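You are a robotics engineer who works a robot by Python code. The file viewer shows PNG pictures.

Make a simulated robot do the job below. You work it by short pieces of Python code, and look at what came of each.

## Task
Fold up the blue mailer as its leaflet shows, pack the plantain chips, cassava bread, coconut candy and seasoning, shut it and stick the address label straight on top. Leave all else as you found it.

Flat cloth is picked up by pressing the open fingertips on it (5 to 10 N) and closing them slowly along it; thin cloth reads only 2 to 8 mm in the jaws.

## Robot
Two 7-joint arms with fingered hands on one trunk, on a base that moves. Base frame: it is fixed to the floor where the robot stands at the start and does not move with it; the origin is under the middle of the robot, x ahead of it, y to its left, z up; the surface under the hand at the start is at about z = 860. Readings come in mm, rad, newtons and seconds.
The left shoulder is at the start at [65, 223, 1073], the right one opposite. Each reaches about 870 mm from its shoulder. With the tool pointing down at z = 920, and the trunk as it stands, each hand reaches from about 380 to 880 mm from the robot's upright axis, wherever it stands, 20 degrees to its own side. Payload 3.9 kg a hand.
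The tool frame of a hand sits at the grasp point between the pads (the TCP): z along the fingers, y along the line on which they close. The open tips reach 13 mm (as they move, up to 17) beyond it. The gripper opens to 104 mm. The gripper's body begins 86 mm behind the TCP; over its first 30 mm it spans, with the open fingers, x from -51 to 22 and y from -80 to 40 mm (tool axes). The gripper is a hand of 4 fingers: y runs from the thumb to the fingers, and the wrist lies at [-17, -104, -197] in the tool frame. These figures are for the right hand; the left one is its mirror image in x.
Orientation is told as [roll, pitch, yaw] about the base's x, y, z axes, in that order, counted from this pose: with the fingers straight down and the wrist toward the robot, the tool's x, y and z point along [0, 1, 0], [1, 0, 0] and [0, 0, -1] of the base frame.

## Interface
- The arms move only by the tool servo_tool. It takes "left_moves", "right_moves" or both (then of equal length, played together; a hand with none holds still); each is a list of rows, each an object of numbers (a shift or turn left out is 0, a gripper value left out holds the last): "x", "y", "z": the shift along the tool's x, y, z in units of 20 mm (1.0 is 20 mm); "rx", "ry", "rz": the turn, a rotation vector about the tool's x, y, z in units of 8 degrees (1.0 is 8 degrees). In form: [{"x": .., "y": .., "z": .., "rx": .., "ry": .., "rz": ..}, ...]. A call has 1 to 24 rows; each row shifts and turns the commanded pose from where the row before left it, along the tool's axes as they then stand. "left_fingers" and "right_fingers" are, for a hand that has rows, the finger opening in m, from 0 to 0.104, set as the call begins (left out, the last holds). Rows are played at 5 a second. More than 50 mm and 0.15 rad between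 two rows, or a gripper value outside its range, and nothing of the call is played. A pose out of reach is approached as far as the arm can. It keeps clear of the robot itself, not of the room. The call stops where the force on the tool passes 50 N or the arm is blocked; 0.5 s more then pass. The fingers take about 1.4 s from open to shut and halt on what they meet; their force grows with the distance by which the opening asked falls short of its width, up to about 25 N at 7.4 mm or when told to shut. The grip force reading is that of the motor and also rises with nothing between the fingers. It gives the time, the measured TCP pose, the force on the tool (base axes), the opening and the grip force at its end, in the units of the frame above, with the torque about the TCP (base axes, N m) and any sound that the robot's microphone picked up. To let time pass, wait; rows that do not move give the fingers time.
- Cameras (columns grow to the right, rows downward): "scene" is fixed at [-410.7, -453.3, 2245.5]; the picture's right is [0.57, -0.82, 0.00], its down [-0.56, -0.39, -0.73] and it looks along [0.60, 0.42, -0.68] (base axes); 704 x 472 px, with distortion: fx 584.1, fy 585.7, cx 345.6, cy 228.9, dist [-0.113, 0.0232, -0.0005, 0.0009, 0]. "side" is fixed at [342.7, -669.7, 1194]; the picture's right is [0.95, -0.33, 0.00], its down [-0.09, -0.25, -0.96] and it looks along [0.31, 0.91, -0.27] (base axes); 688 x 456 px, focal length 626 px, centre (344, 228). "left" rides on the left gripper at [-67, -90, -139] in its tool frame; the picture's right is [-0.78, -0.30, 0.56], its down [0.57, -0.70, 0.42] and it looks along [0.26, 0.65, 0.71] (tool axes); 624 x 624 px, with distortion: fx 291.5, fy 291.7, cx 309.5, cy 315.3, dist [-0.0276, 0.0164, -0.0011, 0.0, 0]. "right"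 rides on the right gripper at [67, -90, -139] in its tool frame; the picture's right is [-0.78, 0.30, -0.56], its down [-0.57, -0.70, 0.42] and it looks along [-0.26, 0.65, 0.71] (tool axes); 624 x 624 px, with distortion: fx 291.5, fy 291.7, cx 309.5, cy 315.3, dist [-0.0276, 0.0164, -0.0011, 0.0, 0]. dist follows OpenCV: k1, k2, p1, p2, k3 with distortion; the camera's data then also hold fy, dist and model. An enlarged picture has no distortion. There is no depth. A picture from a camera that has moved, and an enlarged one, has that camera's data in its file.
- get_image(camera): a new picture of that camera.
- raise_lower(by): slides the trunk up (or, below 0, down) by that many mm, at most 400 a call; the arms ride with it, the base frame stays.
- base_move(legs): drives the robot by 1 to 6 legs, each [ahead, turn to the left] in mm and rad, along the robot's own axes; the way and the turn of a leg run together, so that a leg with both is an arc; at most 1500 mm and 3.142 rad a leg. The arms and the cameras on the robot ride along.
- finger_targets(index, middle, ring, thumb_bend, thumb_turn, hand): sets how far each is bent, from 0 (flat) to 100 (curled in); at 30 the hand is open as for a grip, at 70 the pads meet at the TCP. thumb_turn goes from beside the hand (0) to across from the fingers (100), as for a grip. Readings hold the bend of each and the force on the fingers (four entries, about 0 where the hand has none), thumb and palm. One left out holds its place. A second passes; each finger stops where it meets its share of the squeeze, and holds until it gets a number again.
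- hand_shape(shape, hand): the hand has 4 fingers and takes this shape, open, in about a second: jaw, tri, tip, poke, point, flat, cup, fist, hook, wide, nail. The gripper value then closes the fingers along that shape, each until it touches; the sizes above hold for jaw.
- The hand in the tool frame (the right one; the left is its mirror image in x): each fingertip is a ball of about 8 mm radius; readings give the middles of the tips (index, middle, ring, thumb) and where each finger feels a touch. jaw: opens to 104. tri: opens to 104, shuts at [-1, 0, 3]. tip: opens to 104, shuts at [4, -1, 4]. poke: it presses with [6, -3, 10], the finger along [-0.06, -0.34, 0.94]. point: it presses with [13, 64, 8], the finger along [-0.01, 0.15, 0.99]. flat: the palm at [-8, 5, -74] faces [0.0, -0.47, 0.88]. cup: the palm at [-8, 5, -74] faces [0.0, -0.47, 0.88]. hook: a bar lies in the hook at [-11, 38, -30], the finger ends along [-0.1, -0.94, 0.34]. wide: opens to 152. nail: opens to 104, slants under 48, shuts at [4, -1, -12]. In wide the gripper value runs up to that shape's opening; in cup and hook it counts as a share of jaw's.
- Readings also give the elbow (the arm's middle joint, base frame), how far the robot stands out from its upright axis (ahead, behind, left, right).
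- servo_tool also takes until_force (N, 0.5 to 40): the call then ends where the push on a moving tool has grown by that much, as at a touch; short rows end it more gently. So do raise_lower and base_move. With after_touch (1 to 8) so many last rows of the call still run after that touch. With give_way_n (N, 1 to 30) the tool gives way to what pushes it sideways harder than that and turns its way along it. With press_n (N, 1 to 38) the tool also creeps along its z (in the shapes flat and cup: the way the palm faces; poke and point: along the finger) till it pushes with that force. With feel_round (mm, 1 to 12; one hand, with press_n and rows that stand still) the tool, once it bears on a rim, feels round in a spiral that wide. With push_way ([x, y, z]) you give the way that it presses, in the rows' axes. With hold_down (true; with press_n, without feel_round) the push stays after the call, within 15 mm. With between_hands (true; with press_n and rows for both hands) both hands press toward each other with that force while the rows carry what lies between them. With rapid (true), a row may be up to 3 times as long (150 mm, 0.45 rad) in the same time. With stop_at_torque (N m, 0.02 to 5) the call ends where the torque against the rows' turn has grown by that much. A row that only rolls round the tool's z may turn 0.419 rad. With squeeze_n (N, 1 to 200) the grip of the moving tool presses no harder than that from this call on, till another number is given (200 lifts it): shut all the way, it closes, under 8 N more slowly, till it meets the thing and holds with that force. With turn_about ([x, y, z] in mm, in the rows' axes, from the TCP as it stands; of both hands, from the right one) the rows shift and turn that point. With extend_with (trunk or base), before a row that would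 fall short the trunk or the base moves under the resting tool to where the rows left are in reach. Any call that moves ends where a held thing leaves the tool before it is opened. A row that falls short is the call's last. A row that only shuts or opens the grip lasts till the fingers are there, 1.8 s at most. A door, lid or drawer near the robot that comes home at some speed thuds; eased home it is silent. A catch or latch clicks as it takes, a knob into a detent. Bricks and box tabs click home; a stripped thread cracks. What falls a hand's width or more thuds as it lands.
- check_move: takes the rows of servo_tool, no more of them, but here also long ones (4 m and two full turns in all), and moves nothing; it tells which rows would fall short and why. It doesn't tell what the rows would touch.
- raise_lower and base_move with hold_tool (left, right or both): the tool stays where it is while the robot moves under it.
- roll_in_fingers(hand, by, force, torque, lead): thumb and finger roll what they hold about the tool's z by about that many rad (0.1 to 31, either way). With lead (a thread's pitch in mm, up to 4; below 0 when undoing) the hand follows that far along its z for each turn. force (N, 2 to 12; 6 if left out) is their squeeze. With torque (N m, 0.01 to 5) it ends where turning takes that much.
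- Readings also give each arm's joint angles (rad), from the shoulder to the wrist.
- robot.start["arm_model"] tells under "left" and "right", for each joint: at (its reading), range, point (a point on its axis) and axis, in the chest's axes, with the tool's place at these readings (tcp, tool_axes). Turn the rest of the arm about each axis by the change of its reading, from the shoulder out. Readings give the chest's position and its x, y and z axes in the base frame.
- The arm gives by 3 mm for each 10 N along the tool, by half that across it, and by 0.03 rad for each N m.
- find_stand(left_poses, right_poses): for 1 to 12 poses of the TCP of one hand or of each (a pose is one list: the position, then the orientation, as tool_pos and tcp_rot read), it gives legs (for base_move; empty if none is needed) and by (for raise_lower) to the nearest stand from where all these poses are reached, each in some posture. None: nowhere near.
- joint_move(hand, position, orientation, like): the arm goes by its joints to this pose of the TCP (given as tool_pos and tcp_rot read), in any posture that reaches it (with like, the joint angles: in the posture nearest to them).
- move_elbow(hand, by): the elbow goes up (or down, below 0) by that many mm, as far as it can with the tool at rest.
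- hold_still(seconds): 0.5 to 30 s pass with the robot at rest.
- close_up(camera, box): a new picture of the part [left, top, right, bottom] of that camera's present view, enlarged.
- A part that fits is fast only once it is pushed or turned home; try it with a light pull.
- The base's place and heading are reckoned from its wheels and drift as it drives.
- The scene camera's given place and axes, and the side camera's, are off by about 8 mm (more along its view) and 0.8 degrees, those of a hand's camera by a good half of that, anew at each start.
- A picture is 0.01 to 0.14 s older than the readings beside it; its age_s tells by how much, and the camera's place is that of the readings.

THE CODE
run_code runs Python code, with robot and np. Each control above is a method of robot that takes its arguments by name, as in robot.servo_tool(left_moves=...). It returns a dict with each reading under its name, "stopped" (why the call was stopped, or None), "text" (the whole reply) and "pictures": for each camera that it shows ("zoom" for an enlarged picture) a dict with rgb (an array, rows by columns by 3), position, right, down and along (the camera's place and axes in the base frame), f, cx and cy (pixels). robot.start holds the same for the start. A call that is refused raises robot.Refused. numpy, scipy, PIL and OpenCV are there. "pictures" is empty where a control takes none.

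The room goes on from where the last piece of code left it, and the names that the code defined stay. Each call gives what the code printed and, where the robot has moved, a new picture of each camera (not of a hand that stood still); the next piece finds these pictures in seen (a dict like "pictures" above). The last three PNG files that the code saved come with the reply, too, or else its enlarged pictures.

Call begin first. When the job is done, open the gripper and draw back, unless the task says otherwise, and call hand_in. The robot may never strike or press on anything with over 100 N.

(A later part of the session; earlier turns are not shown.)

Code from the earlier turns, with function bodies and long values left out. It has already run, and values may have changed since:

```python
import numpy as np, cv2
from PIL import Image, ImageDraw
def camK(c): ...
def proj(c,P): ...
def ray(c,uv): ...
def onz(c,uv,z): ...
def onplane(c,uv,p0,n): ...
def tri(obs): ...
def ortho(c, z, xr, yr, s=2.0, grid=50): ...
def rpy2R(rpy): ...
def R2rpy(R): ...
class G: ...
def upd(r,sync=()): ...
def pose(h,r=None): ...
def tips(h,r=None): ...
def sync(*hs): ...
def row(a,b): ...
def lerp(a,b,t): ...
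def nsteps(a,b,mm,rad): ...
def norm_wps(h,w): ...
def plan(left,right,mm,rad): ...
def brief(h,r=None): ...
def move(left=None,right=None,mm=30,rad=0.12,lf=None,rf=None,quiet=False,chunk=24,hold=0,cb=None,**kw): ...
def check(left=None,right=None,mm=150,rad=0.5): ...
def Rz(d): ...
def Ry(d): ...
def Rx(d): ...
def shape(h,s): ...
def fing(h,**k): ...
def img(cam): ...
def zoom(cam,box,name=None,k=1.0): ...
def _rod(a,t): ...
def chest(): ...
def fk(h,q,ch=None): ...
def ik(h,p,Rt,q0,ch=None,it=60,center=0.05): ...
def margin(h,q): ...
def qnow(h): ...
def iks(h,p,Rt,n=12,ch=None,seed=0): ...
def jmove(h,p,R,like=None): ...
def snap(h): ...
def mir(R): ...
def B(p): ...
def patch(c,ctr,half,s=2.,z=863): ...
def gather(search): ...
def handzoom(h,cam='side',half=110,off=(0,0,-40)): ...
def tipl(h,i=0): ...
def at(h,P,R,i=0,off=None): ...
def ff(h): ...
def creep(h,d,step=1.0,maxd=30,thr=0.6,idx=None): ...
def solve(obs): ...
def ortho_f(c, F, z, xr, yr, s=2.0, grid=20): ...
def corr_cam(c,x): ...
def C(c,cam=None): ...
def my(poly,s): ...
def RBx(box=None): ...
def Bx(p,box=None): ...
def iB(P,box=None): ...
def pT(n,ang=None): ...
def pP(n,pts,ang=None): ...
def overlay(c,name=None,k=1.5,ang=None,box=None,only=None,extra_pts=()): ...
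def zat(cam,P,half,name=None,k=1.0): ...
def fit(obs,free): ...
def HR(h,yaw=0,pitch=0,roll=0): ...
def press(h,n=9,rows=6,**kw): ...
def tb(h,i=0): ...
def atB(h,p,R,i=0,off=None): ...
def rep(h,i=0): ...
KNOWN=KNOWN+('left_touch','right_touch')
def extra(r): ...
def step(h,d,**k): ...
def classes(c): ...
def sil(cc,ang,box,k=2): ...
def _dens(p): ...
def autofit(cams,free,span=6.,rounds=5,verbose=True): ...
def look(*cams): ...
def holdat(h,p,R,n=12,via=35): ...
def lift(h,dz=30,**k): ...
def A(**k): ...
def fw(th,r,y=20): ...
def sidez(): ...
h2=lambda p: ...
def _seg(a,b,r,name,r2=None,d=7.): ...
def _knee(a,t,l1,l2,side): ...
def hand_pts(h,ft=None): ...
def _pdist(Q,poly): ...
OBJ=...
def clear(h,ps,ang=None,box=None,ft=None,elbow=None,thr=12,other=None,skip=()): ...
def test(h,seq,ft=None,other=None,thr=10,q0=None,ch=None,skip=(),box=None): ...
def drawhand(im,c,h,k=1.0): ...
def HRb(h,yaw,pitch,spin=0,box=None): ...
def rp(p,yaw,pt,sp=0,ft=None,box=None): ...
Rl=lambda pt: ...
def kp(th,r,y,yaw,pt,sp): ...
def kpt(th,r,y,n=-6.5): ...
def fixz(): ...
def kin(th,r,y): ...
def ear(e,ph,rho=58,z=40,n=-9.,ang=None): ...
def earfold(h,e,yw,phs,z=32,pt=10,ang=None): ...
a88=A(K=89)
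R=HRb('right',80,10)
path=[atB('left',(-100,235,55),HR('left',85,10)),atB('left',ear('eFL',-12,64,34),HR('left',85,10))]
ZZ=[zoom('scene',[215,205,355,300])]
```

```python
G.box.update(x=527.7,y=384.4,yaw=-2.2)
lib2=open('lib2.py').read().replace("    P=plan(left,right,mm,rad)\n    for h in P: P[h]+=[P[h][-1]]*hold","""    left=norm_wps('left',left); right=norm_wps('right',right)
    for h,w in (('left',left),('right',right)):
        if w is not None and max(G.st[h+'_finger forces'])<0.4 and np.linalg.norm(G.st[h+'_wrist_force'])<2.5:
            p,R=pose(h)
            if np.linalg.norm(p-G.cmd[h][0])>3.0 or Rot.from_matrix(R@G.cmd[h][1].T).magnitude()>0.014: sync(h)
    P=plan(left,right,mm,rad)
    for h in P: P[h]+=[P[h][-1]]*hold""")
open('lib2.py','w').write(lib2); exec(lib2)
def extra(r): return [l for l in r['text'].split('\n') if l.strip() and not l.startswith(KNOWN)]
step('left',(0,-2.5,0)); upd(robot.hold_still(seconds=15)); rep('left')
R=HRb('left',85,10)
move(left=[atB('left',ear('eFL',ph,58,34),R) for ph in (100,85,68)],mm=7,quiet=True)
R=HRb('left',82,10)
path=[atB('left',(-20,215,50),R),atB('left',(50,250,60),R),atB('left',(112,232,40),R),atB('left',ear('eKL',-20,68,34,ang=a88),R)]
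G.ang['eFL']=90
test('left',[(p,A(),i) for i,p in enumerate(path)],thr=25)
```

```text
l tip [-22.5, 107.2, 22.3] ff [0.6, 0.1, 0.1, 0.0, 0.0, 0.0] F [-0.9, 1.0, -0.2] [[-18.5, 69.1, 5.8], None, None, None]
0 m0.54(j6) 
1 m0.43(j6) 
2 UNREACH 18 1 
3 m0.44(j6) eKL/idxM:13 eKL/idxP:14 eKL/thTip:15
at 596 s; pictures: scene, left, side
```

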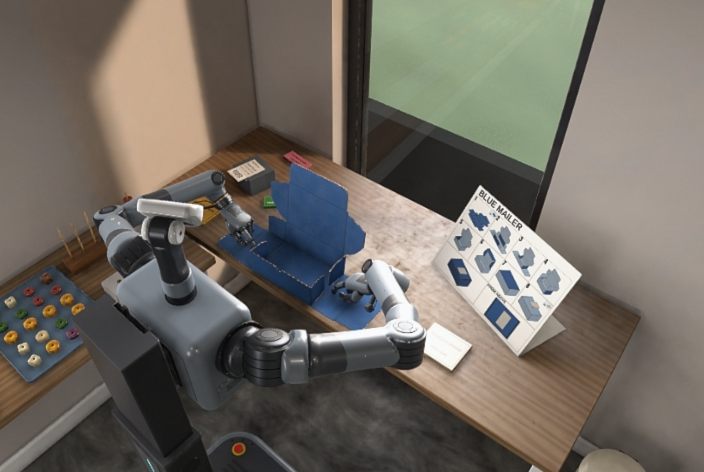

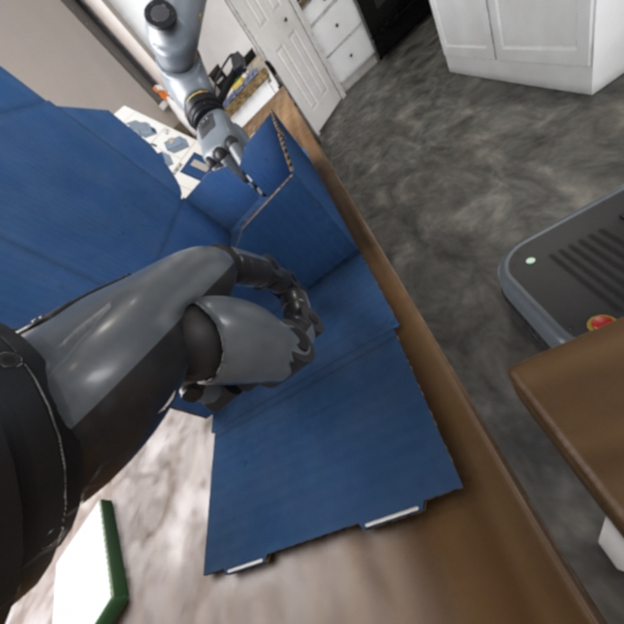

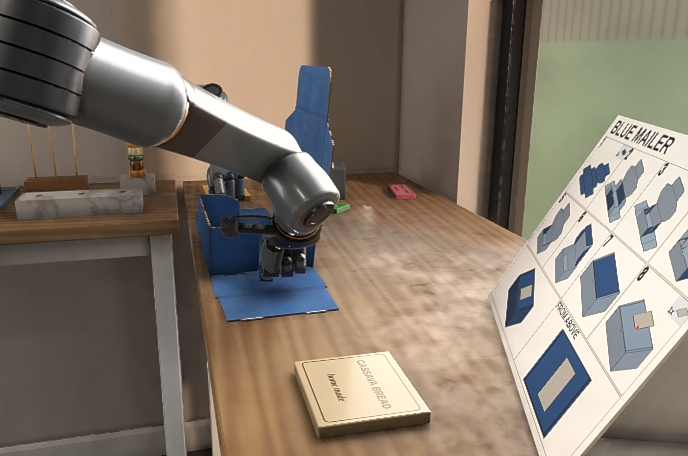

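```python
R=HRb('left',72,10)
path=[atB('left',(-10,215,50),R),atB('left',(60,228,45),R),atB('left',(110,218,38),R),atB('left',ear('eKL',-20,68,34,ang=a88),HRb('left',78,10))]
test('left',[(p,A(),i) for i,p in enumerate(path)],thr=25)
move(left=path,mm=15)
earfold('left','eKL',80,(-5,8,20,35,50,65,85,100,112),z=34,ang=a88)
upd(robot.hold_still(seconds=15)); rep('left')
R=HRb('left',80,10)
move(left=[atB('left',ear('eKL',ph,58,34,ang=a88),R) for ph in (100,85,68)],mm=7,quiet=True)
move(left=[atB('left',(20,200,60),R),atB('left',(-10,230,150),HR('left',60,0))],quiet=True)
G.ang.update(eKL=90); autofit(fixz()+look('left'),['x','y','yaw','K','F'],1)
ZZ=[zoom('scene',[215,205,355,310])]; overlay(ZZ[0],'a',1.5)
```

```text
0 m0.63(j6) 
1 m0.58(j6) 
2 m0.55(j6) eKL/idxD:21 eKL/idxM:21 eKL/idxTip:22
3 m0.52(j6) eKL/idxM:13 eKL/idxP:13 eKL/thTip:13
L p=[648.7, 626.5, 882.3] err=[-1.5, 1.6, -0.7] rerr=0.4 F=[-0.9, -0.1, 1.2] w=96.1 ff=[0.0, 0.0, 0.1, 0.0, 0.1, 0.0] elb=[311.0, 669.0, 1123.0]
-5 l tip [96.3, 182.2, 31.7] ff [0.4, 0.0, 0.0, 0.1, 0.1, 0.0] F [0.1, 1.1, 0.1] None
8 l tip [81.0, 183.5, 36.0] ff [0.7, 0.0, 0.0, 0.0, 0.0, 0.0] F [0.4, 0.4, -1.2] [[-20.7, 57.1, -25.2], None, None, None]
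20 l tip [68.6, 184.4, 36.3] ff [1.2, 0.1, 0.0, 0.0, 0.1, 0.1] F [1.4, -0.9, -0.3] [[-21.3, 62.4, -15.0], None, None, None]
35 l tip [51.5, 177.1, 35.0] ff [0.9, 0.0, 0.0, 0.0, 0.1, 0.0] F [-0.3, 1.3, 0.1] [[-18.1, 68.5, 5.5], None, None, None]
50 l tip [41.6, 166.8, 35.6] ff [0.9, 0.1, 0.1, 0.0, 0.1, 0.1] F [0.3, 1.0, 0.4] [[-18.0, 68.7, 5.8], None, None, None]
65 l tip [31.8, 152.2, 34.0] ff [1.0, 0.0, 0.0, 0.0, 0.0, 0.0] F [-0.5, 2.3, 1.2] [[-17.8, 69.5, 6.9], None, None, None]
85 l tip [22.8, 136.0, 36.1] ff [1.0, 0.0, 0.0, 0.0, 0.0, 0.1] F [0.1, 0.1, -0.3] [[-17.9, 68.3, 6.2], None, None, None]
100 l tip [22.3, 120.3, 34.1] ff [0.8, 0.0, 0.1, 0.0, 0.0, 0.1] F [0.1, 1.3, 1.2] [[-8.9, 70.2, 5.6], None, None, None]
112 l tip [21.4, 109.0, 36.4] ff [0.8, 0.0, 0.0, 0.0, 0.0, 0.0] F [1.9, 0.3, 0.0] [[-7.9, 68.7, 5.7], None, None, None]
l tip [22.4, 107.6, 36.5] ff [0.5, 0.0, 0.0, 0.0, 0.1, 0.0] F [-0.1, 0.9, 0.0] [[-9.4, 70.2, 5.9], None, None, None]
fit {'x': 528.0, 'y': 384.6, 'yaw': -2.1, 'K': 82.5, 'F': 92.8}
at 630 s; pictures: scene, left, side, a.png
```

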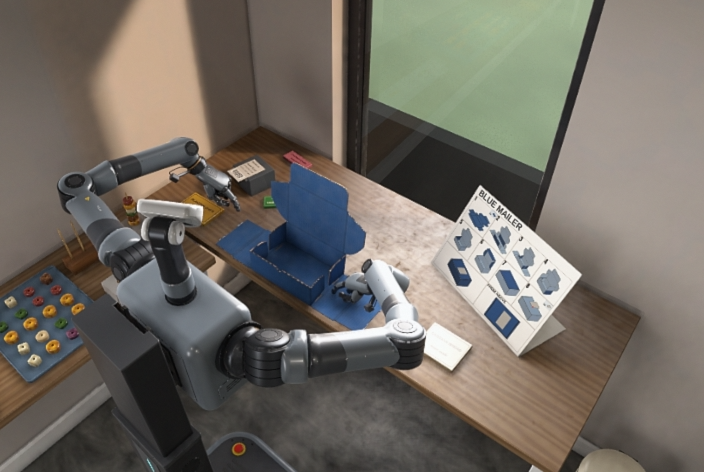

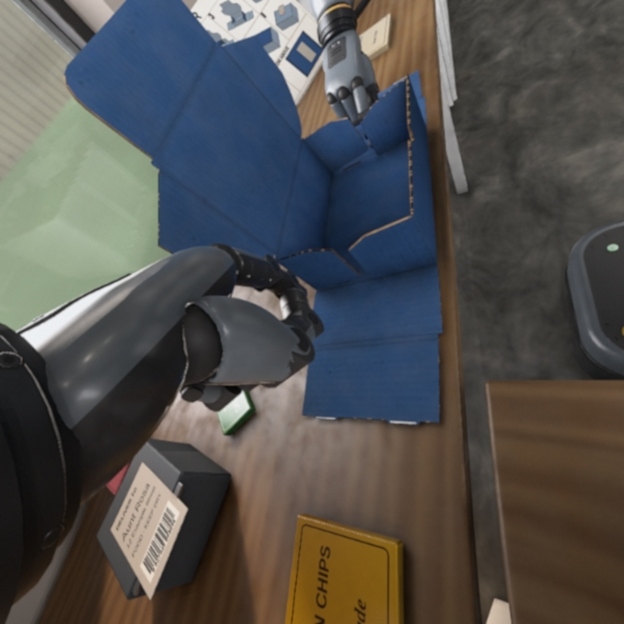

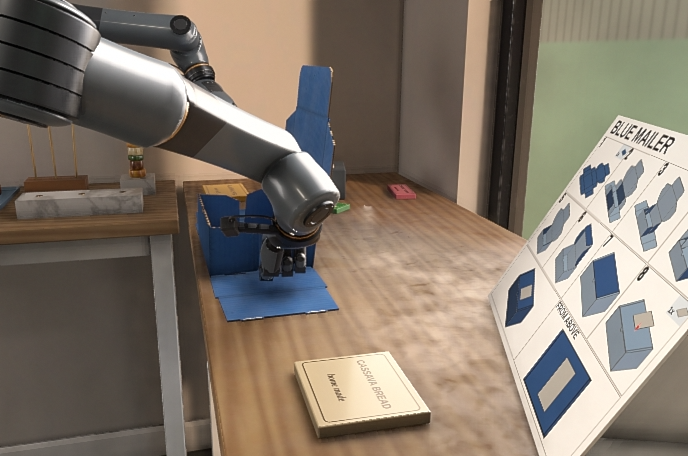

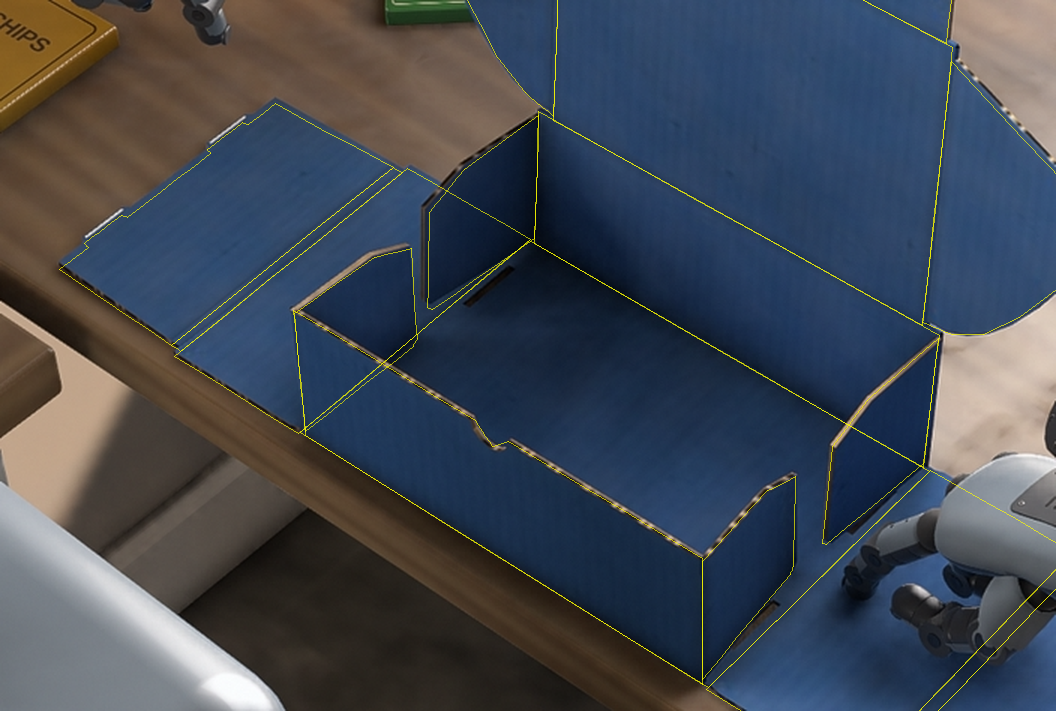

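```python
G.ang.update(F=92.,eFL=88,eKL=87)
RI=HR('left',88,-20)
path=[atB('left',(-40,60,170),HR('left',75,-10)),atB('left',(-50,-20,120),RI),atB('left',(-55,-30,68),RI),atB('left',(-80,-30,68),RI),atB('left',(-45,-60,66),RI),atB('left',(-25,-92,62),RI),atB('left',(-25,-118,62),RI),atB('left',(0,5,9),RI)]
test('left',[(p,A(),i) for i,p in enumerate(path)],thr=15,other=pose('right'))
move(left=path[:3],mm=20)
for x in (-68,-74,-79):
    move(left=atB('left',(x,-30,68),RI),mm=4,quiet=True); rep('left')
move(left=path[4:6],mm=10,quiet=True)
for y in (-104,-110,-115):
    move(left=atB('left',(-25,y,62),RI),mm=4,quiet=True); rep('left')
move(left=atB('left',(-15,-20,62),RI),mm=15,quiet=True)
G.ang.update(F=89.,eFR=90)
ZZ=[zoom('scene',[245,235,355,315])]; overlay(ZZ[0],'a',1.5)
```

```text
0 m0.38(j4) 
1 m0.38(j4) 
2 m0.38(j4) F/idxD:15 F/idxM:15 F/idxTip:15
3 m0.28(j4) F/idxD:-8 F/idxM:-8 F/idxTip:-8
4 m0.44(j4) 
5 m0.55(j4) eFR/idxD:4 eFR/idxM:4 eFR/idxTip:13
6 m0.57(j4) eFR/idxTip:-5 eFR/idxD:-1 eFR/idxM:3
7 m0.66(j4) base/idxTip:-2 desk/idxTip:2 base/idxD:7 desk/idxD:10 base/idxM:15
L p=[484.9, 416.1, 947.7] err=[-0.6, 0.8, -1.6] rerr=0.4 F=[0.3, -0.7, 0.2] w=96.1 ff=[0.0, 0.1, 0.0, 0.1, 0.0, 0.0] elb=[278.0, 714.0, 1142.0]
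l tip [-68.8, -28.9, 67.8] ff [0.2, 0.0, 0.0, 0.0, 0.0, 0.1] F [0.2, -0.2, 0.0] None
l tip [-73.6, -30.2, 67.4] ff [0.4, 0.0, 0.1, 0.0, 0.0, 0.0] F [-0.2, -0.4, 0.6] [[-21.4, 60.0, -16.5], None, None, None]
l tip [-80.3, -30.6, 67.2] ff [0.8, 0.0, 0.0, 0.0, 0.0, 0.0] F [0.3, -0.6, -0.1] [[-19.4, 62.9, 0.8], None, None, None]
l tip [-27.4, -102.9, 61.3] ff [0.0, 0.0, 0.1, 0.0, 0.1, 0.0] F [0.7, -0.1, -0.8] None
l tip [-26.3, -111.4, 60.3] ff [0.0, 0.0, 0.1, 0.1, 0.1, 0.1] F [0.4, 0.0, 0.5] None
l tip [-27.1, -114.0, 61.4] ff [0.0, 0.0, 0.0, 0.1, 0.0, 0.1] F [-0.6, 0.2, 0.1] None
at 645 s; pictures: scene, left, side, a.png
```

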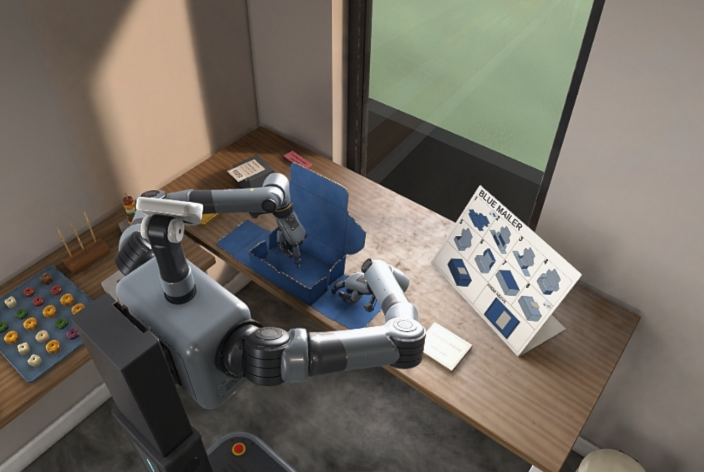

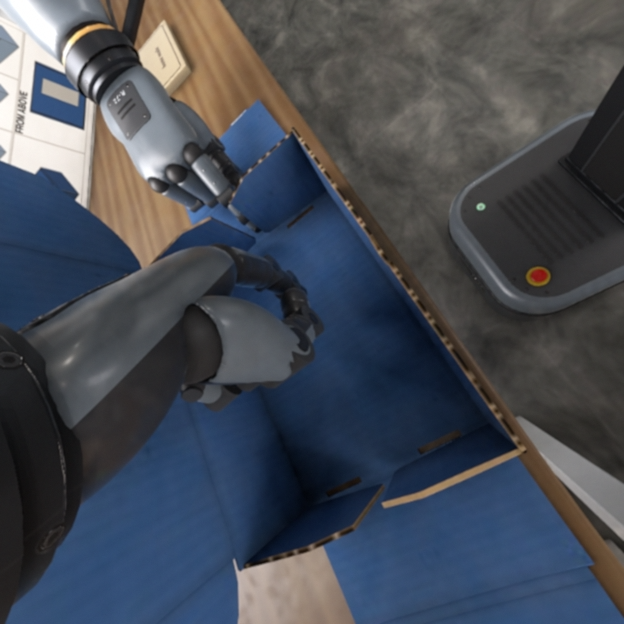

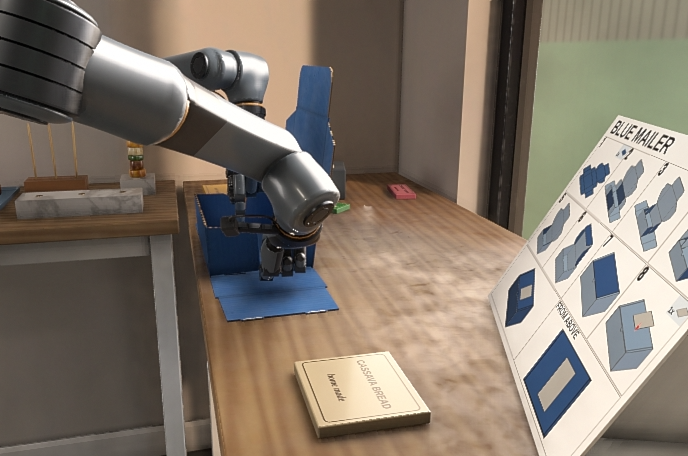

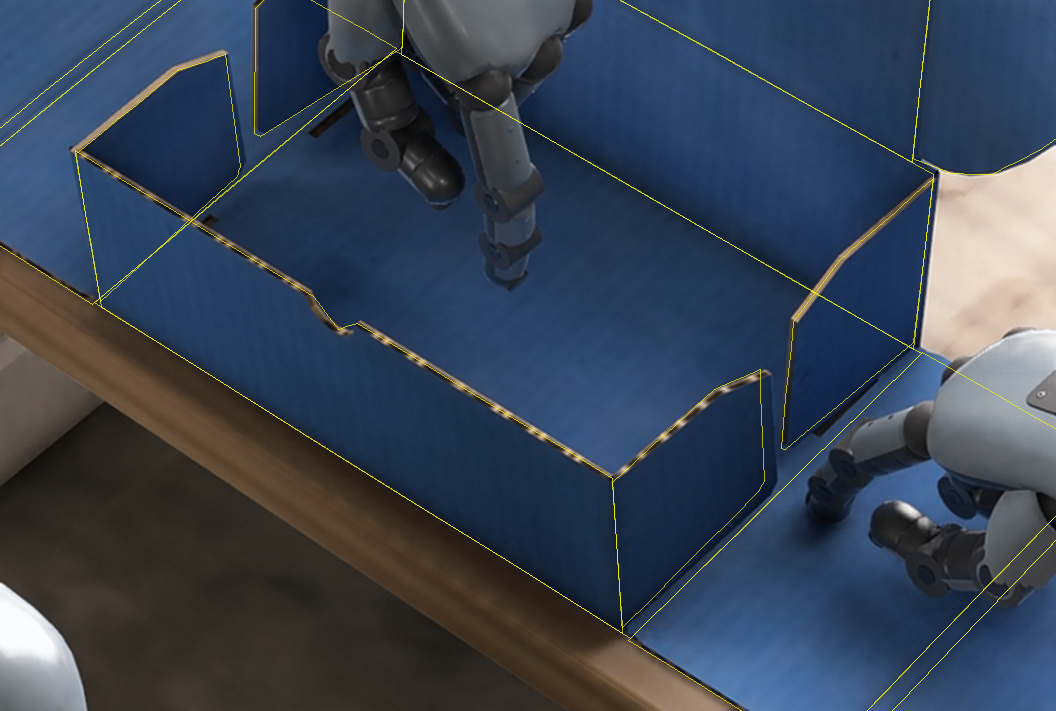

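```python
G.ang.update(eFR=87.)
holdat('left',(0,5),HR('left',88,-15),18,via=40)
lift('right',25)
move(right=[rp((0,-230,80),85,5),rp((0,-280,90),88,0)],quiet=True)
def nailshape(h):
    shape(h,'nail'); move(**{h:G.cmd[h],h[0]+'f':44},hold=6,quiet=True,squeeze_n=200); fing(h,index=93); upd(robot.hold_still(seconds=0.7)); print(G.st[h+'_fingertips'])
nailshape('right')
def nail_start(h,s):
    R=HR(h,90,-4)
    move(**{h:[atB(h,(0,s*306,50),R,3),atB(h,(0,s*306,14),R,3)]},mm=12,quiet=True)
    creep(h,[0,0,-1],0.8,9,0.5,idx=4); rep(h,3)
    creep(h,RBx()@[0,-s,0],1.5,22,4.5,idx=4); rep(h,3)
nail_start('right',-1)
def nail_arc(h,s,th0,th1,dth=1.5,Ft=4.5):
    th=th0
    while th<th1:
        t=np.radians(th); u=np.array([0,s*np.cos(t),np.sin(t)]); v=np.array([0,-s*np.sin(t),np.cos(t)]); F=ff(h)[4]
        d=v*168*np.radians(dth)-u*(168*(1-np.cos(np.radians(dth)))+np.clip((Ft-F)/1.6,-2,2))
        step(h,d); th+=dth; print(round(th,1),tb(h,3).tolist(),ff(h)[4],G.st.get(h+'_touch',[0]*4)[3])
        if ff(h)[4]<0.3: break
    return th
th=nail_arc('right',-1,0,12)
zoom('side',[180,200,400,345],'a')
```

```text
l tip [0.2, 4.1, 9.5] ff [18.7, 0.0, 0.1, 0.0, 0.1, 0.1] F [-0.4, 6.0, 18.8] [[-15.3, 67.7, 6.7], None, None, None]
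[[6.6, -10.9, -40.1], [-10.8, -3.0, -46.6], [-29.8, -7.1, -54.5], [-0.1, -31.4, -12.4]]
r tip [0.7, -307.3, 8.6] ff [0.0, 0.0, 0.1, 0.0, 0.7, 0.0] F [-0.2, 0.5, 1.2] [None, None, None, [6.5, -25.4, -5.1]]
r tip [0.9, -303.8, 9.3] ff [0.0, 0.0, 0.0, 0.1, 5.7, 0.1] F [-0.5, -2.9, 3.1] [None, None, None, [0.5, -26.3, -4.9]]
1.5 [0.9, -303.4, 11.6] 2.8 [-4.5, -26.1, -5.0]
3.0 [1.8, -303.0, 16.9] 3.3 [-3.7, -25.9, -4.5]
4.5 [0.0, -303.7, 20.6] 3.8 [-3.7, -26.6, -4.6]
6.0 [0.5, -301.3, 24.2] 4.7 [-4.6, -25.8, -5.5]
7.5 [0.2, -300.2, 28.5] 4.6 [-3.5, -25.8, -4.3]
9.0 [0.6, -300.1, 32.4] 3.6 [-4.4, -25.5, -3.8]
10.5 [1.3, -298.9, 37.4] 4.0 [-5.2, -26.2, -3.0]
12.0 [0.2, -299.5, 41.8] 3.9 [-4.5, -26.1, -4.1]
at 672 s; pictures: scene, right, left, side, a.png
```

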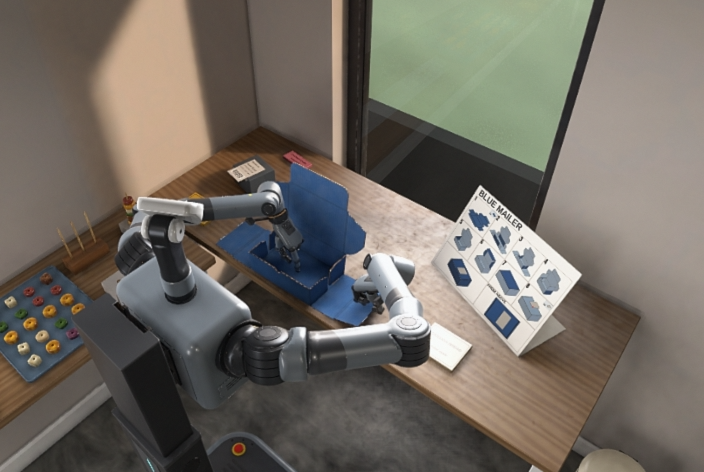

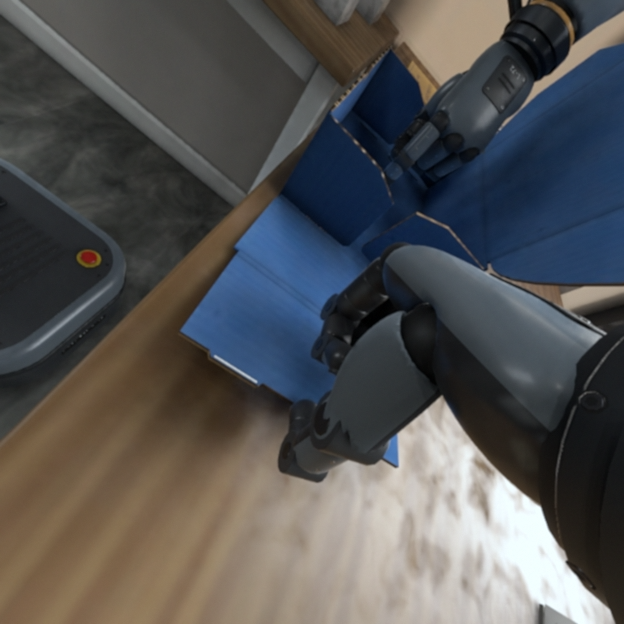

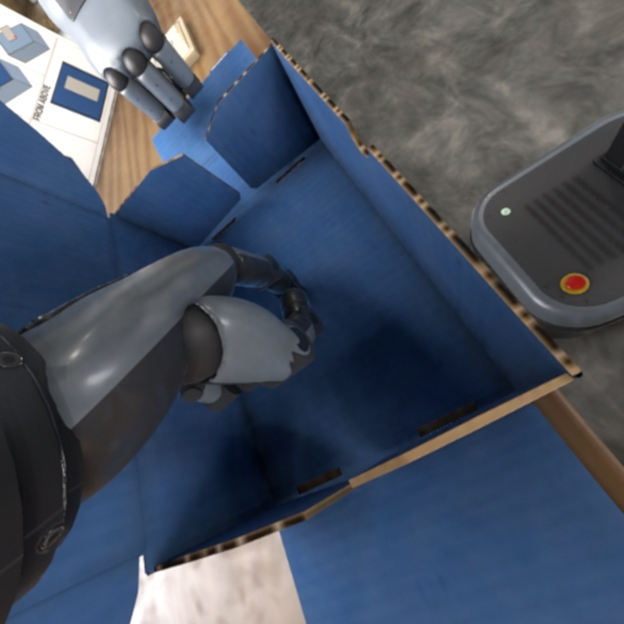

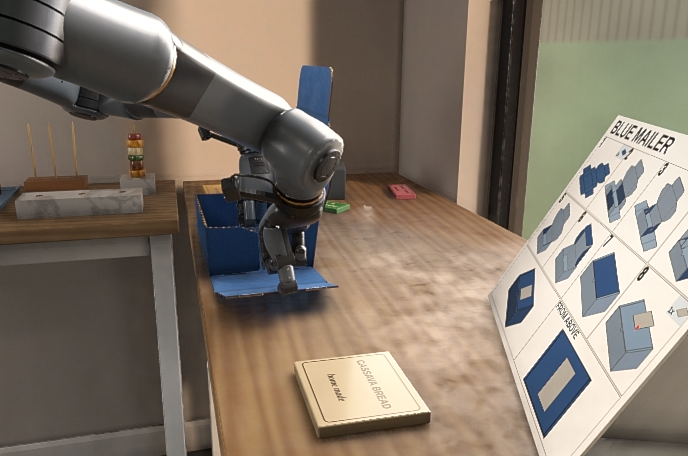

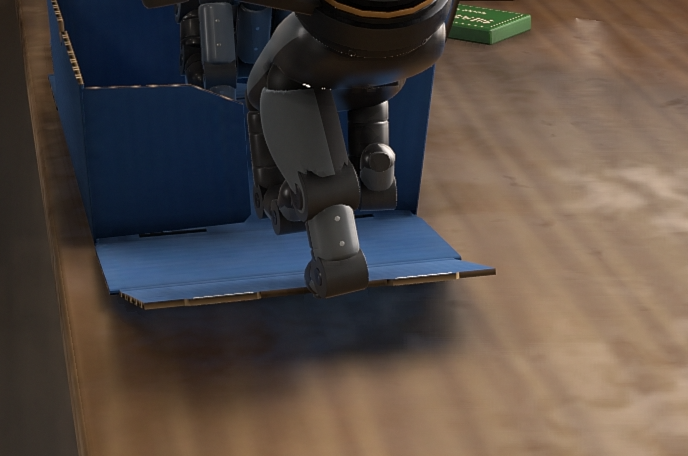

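```python
def nail_arc(h,s,th1,dth=2.5,Ft=3.5,pr=3):
    k=0
    while True:
        e=iB(tips(h)[3])+[0,-s*5,-7.5]-[0,s*124.5,1.5]; th=np.degrees(np.arctan2(e[2],s*e[1])); r_=np.hypot(e[1],e[2])
        if k%pr==0 or th>=th1: print(round(th,1),round(r_,1),ff(h)[4],G.st.get(h+'_touch',[0]*4)[3])
        if th>=th1 or ff(h)[4]<0.3: return th
        t=np.radians(th); u=np.array([0,s*np.cos(t),np.sin(t)]); v=np.array([0,-s*np.sin(t),np.cos(t)]); F=ff(h)[4]
        step(h,v*170*np.radians(dth)-u*(170*(1-np.cos(np.radians(dth)))+np.clip((Ft-F)/1.8,-2,1.5))); k+=1
th=nail_arc('right',-1,40)
G.ang.update(SR=th-3,MR=3,IR=3); ZZ=[zoom('side',[180,170,400,345]),zoom('scene',[270,240,400,345])]; autofit(ZZ,['SR','MR'],2)
Image.fromarray(np.hstack([overlay(ZZ[0],k=1),np.array(overlay(ZZ[1],k=1))[:456]])).save('a.png')
```

```text
10.9 173.1 3.9 [-4.5, -26.1, -4.1]
19.2 171.0 3.4 [-4.7, -25.8, -3.9]
fit {'SR': 1.0, 'MR': -3.0}
at 675 s; pictures: scene, right, left, side, a.png
```

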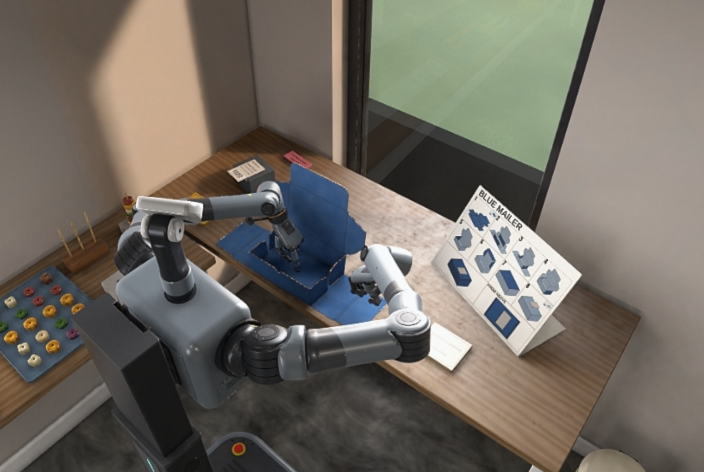

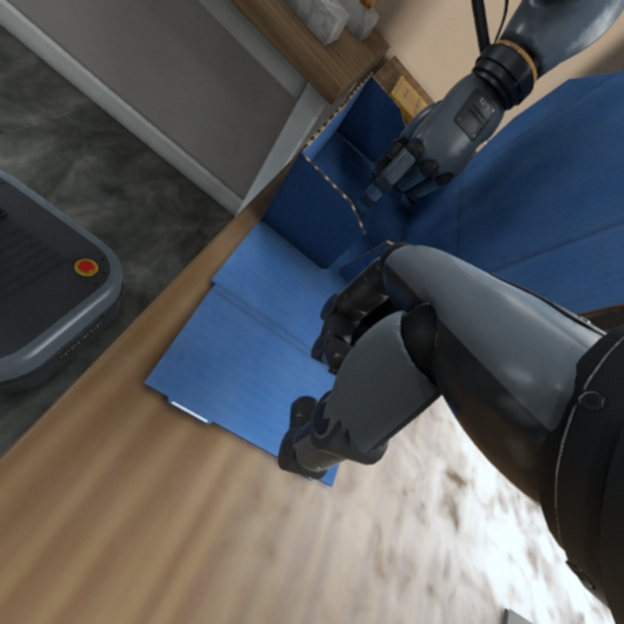

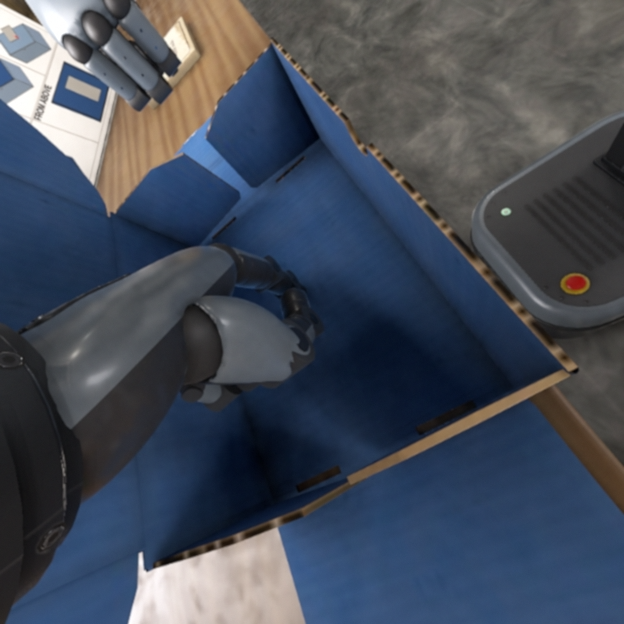

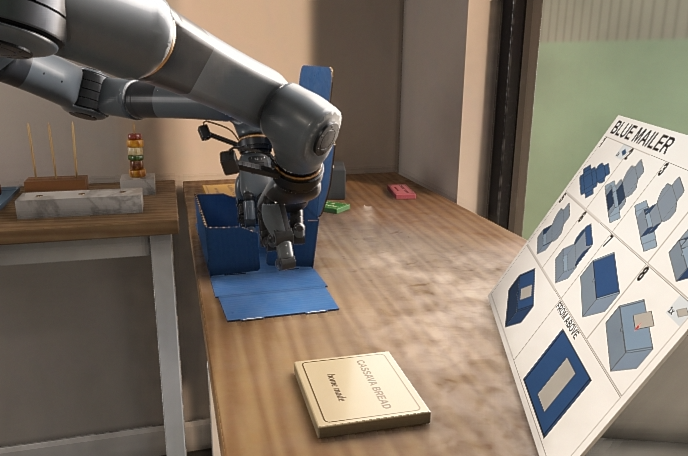

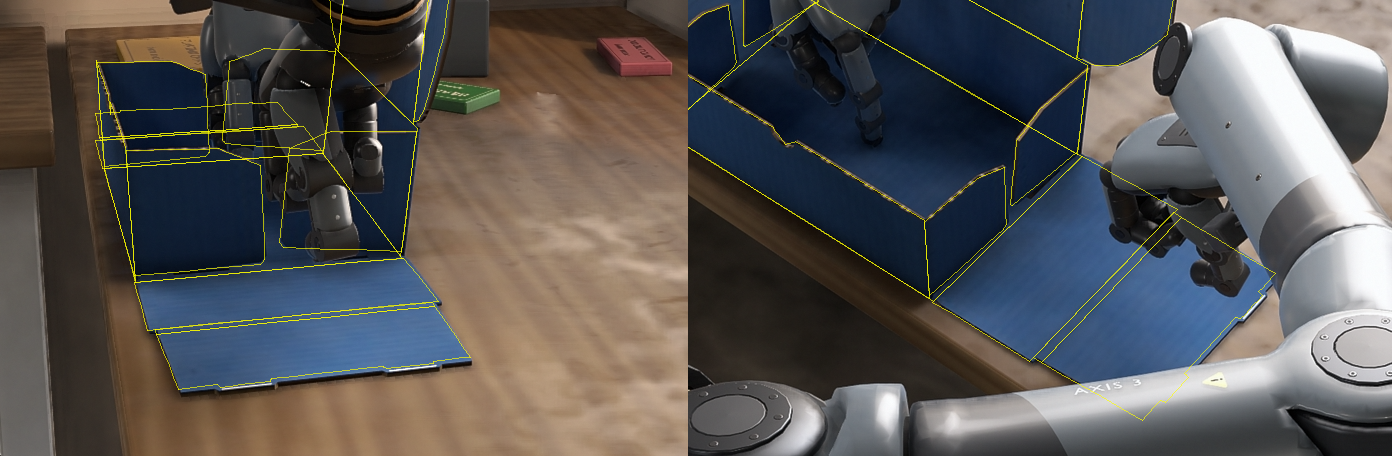

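```python
G.ang.update(SR=0.,MR=0.,IR=0.)
step('right',(0,-25,0))
nail_start('right',-1)
th=nail_arc('right',-1,32,dth=2,Ft=5.8)
for k in range(4):
    upd(robot.hold_still(seconds=2.5)); F=ff('right')[4]; print(F,end=' ')
    if 0.3<F<5: t=np.radians(th); step('right',np.array([0,np.cos(t),-np.sin(t)])*min(1.5,(5.5-F)/1.8))
G.ang.update(SR=th-3,MR=3,IR=3); ZZ=[zoom('side',[180,170,400,345]),zoom('scene',[270,240,400,345])]; autofit(ZZ,['SR','MR'],2)
Image.fromarray(np.hstack([overlay(ZZ[0],k=1),np.array(overlay(ZZ[1],k=1))[:456]])).save('a.png')
```

```text
r tip [-0.9, -304.0, 8.6] ff [0.2, 0.0, 0.1, 0.0, 1.4, 0.1] F [0.0, -0.2, 1.2] [None, None, None, [5.6, -26.1, -5.6]]
r tip [0.4, -303.3, 11.5] ff [0.0, 0.0, 0.0, 0.1, 7.2, 0.0] F [-0.4, -6.2, 3.1] [None, None, None, [-2.3, -27.2, -4.5]]
0.8 173.8 7.2 [-2.3, -27.2, -4.5]
5.2 172.2 5.5 [-4.0, -27.3, -4.0]
10.8 170.9 5.4 [-4.2, -27.7, -5.0]
17.1 171.2 4.0 [-5.0, -26.7, -3.6]
24.3 163.8 0.1 0
0.0 0.0 0.0 0.0 fit {'SR': 1.3, 'MR': -4.2}
at 701 s; pictures: scene, right, side, a.png
```

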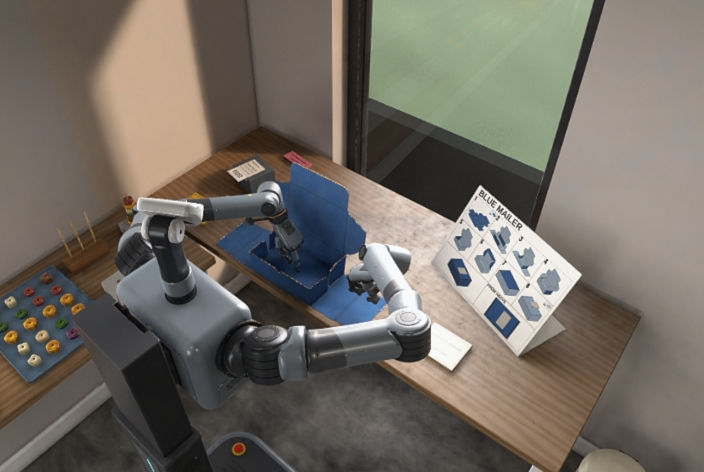

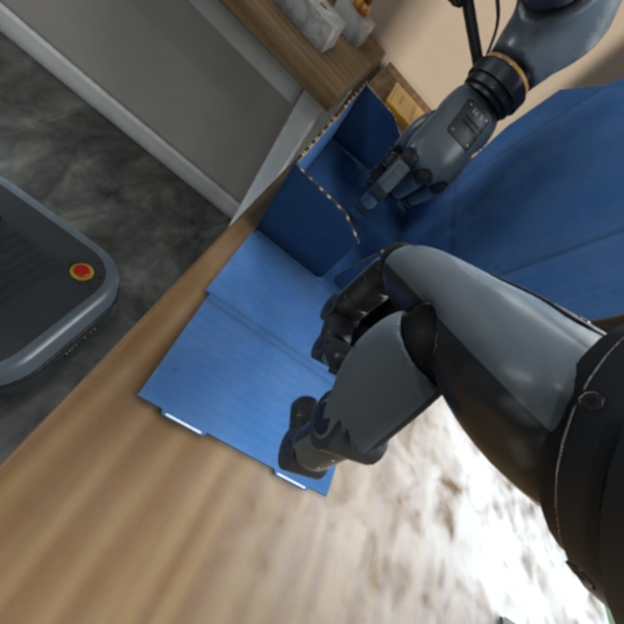

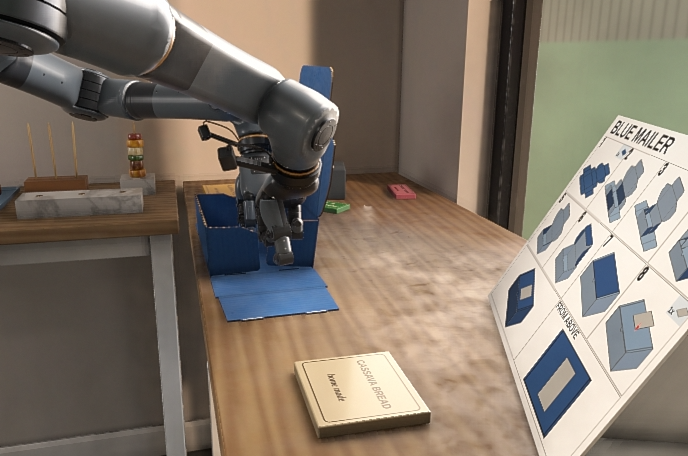

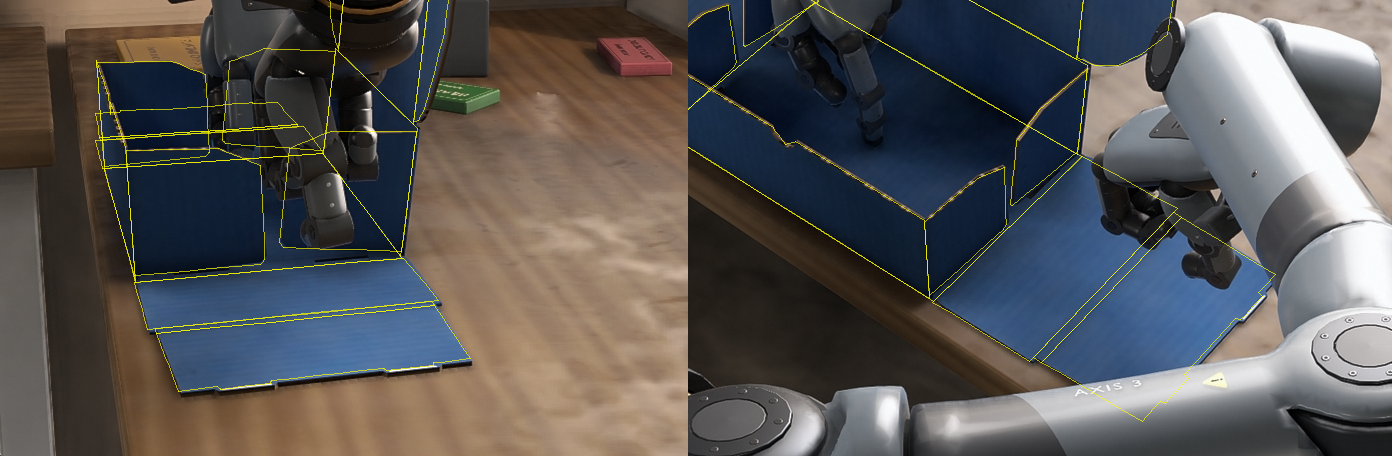

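```python
G.ang.update(SR=0.,MR=0.,IR=0.)
def nail_arc(h,s,th1,dth=2.,Ft=5.,pr=2,follow=0.8):
    k=0
    while True:
        p,R=pose(h); nl=p+R@(tipl(h,3)+[0,5,7.5]); e=iB(nl)-[0,s*124.5,1.5]; th=np.degrees(np.arctan2(e[2],s*e[1])); r_=np.hypot(e[1],e[2])
        if k%pr==0 or th>=th1: print(round(th,1),round(r_,1),ff(h)[4],np.round(np.array(G.st[h+'_wrist_force'])@RBx(),1).tolist(),G.st.get(h+'_touch',[0]*4)[3])
        if th>=th1 or ff(h)[4]<0.3: return th
        t=np.radians(th); u=np.array([0,s*np.cos(t),np.sin(t)]); v=np.array([0,-s*np.sin(t),np.cos(t)]); F=ff(h)[4]
        d=RBx()@(v*170*np.radians(dth)-u*(170*(1-np.cos(np.radians(dth)))+np.clip((Ft-F)/1.8,-2,1.5)))
        Rr=RBx()@Rx(s*dth*follow)@RBx().T; c,Rc=G.cmd[h]
        move(**{h:(nl+d+Rr@(c-nl),Rr@Rc)},quiet=True); k+=1
step('right',(0,-30,0))
nail_start('right',-1)
th=nail_arc('right',-1,15)
G.ang.update(SR=th-3,MR=3,IR=3); ZZ=[zoom('side',[180,170,400,345]),zoom('scene',[270,240,400,345])]; autofit(ZZ,['SR','MR'],2)
Image.fromarray(np.hstack([overlay(ZZ[0],k=1),np.array(overlay(ZZ[1],k=1))[:456]])).save('a.png')
```

```text
r tip [0.2, -304.0, 10.4] ff [0.1, 0.0, 0.1, 0.0, 0.6, 0.0] F [-0.6, 0.9, 0.8] [None, None, None, [6.0, -26.7, -3.6]]
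r tip [-0.8, -304.0, 10.1] ff [0.0, 0.0, 0.0, 0.0, 6.3, 0.1] F [-0.3, -6.2, 1.4] [None, None, None, [-3.3, -25.8, -4.8]]
0.2 175.0 6.3 [-0.3, -6.2, 1.4] [-3.3, -25.8, -4.8]
3.4 174.1 3.8 [0.7, -4.6, -0.2] [-4.3, -26.0, -4.5]
7.4 172.3 4.1 [-0.1, -4.6, -0.1] [-5.6, -26.2, -4.1]
11.6 172.8 3.8 [0.0, -3.8, 1.0] [-5.2, -26.0, -3.8]
14.7 171.4 3.7 [-2.0, -4.2, 0.4] [-4.5, -25.7, -4.4]
17.1 170.8 3.3 [-0.1, -3.3, 1.7] [-4.9, -26.1, -3.9]
fit {'SR': 4.1, 'MR': 11.2}
at 716 s; pictures: scene, right, left, side, a.png
```

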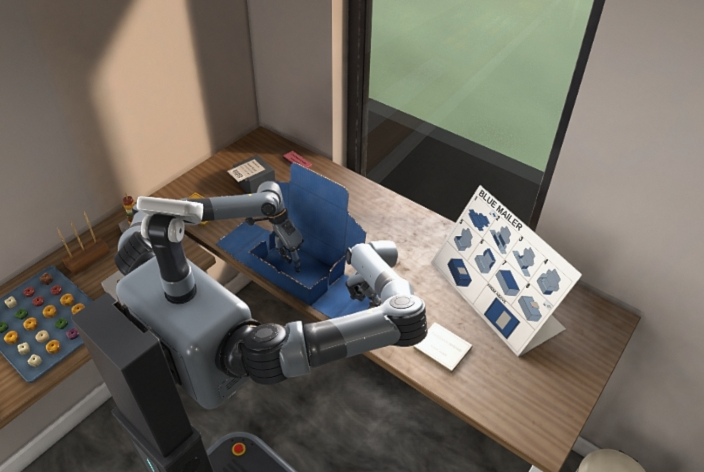

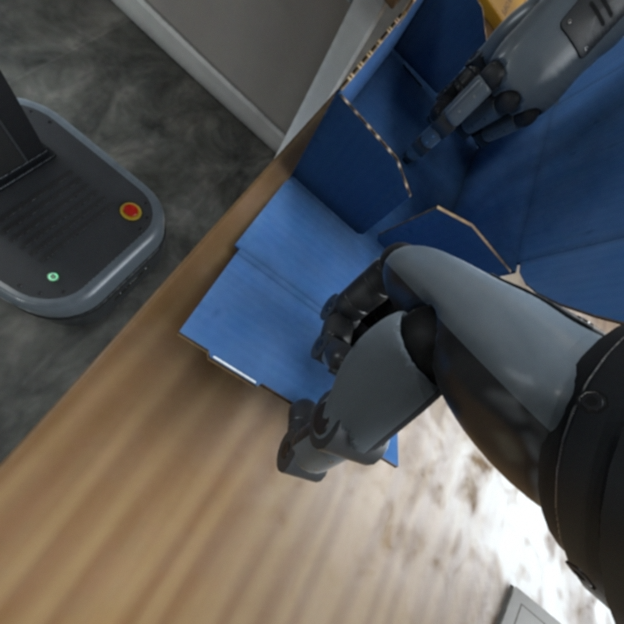

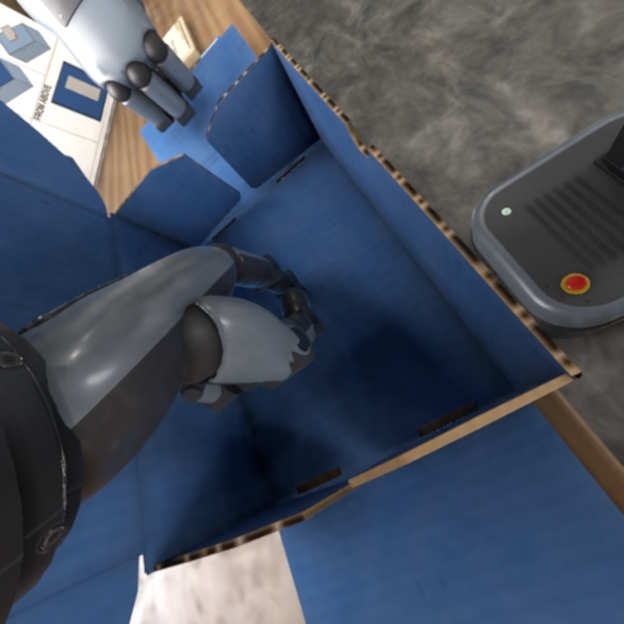

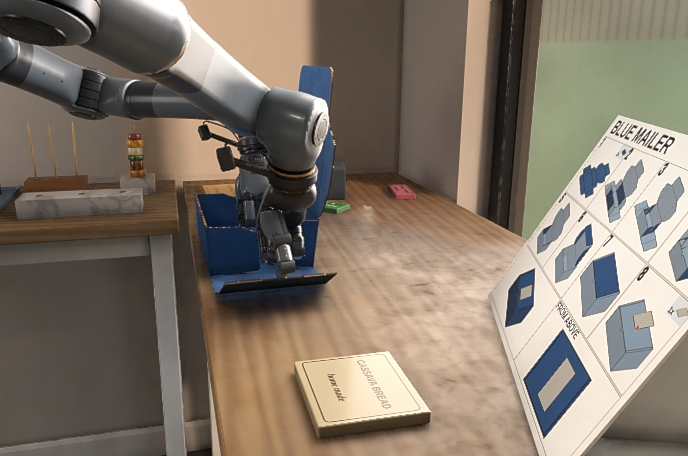

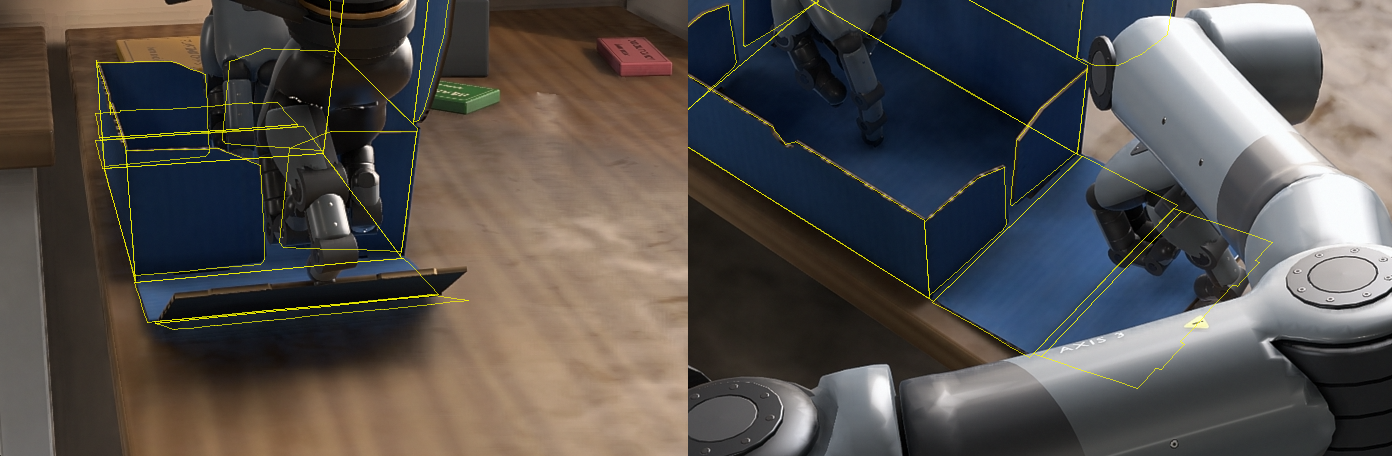

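```python
def nail_arc2(h,s,th1,hz=4.,dth=3.,Ft=4.5,follow=0.8):
    while True:
        p,R=pose(h); nl=p+R@(tipl(h,3)+[0,5,7.5]); e=iB(nl)-[0,s*210,hz]; th=np.degrees(np.arctan2(e[2],s*e[1])); r_=np.hypot(e[1],e[2])
        print(round(th,1),round(r_,1),ff(h)[4],end=' | ')
        if th>=th1 or ff(h)[4]<0.3: return th
        t=np.radians(th); u=np.array([0,s*np.cos(t),np.sin(t)]); v=np.array([0,-s*np.sin(t),np.cos(t)]); F=ff(h)[4]
        d=RBx()@(v*88*np.radians(dth)-u*(88*(1-np.cos(np.radians(dth)))+np.clip((Ft-F)/1.8,-2,1.5)))
        Rr=RBx()@Rx(s*dth*follow)@RBx().T; c,Rc=G.cmd[h]
        move(**{h:(nl+d+Rr@(c-nl),Rr@Rc)},quiet=True)
upd(robot.hold_still(seconds=6)); rep('right',3)
th=nail_arc2('right',-1,45)
upd(robot.hold_still(seconds=10)); rep('right',3)
zoom('side',[180,170,400,345],'a')
```

```text
r tip [-1.3, -289.5, 59.2] ff [0.0, 0.0, 0.0, 0.0, 3.7, 0.0] F [-0.9, -4.4, 0.8] [None, None, None, [-5.4, -25.4, -4.0]]
31.1 90.0 3.7 | 34.7 90.9 3.8 | 38.4 89.5 3.9 | 40.7 89.4 3.5 | 44.2 87.8 3.1 | 49.8 84.5 0.1 | r tip [-0.8, -266.6, 78.7] ff [0.0, 0.0, 0.0, 0.0, 0.1, 0.1] F [-0.4, 0.3, -0.2] None
at 736 s; pictures: scene, right, side, a.png
```

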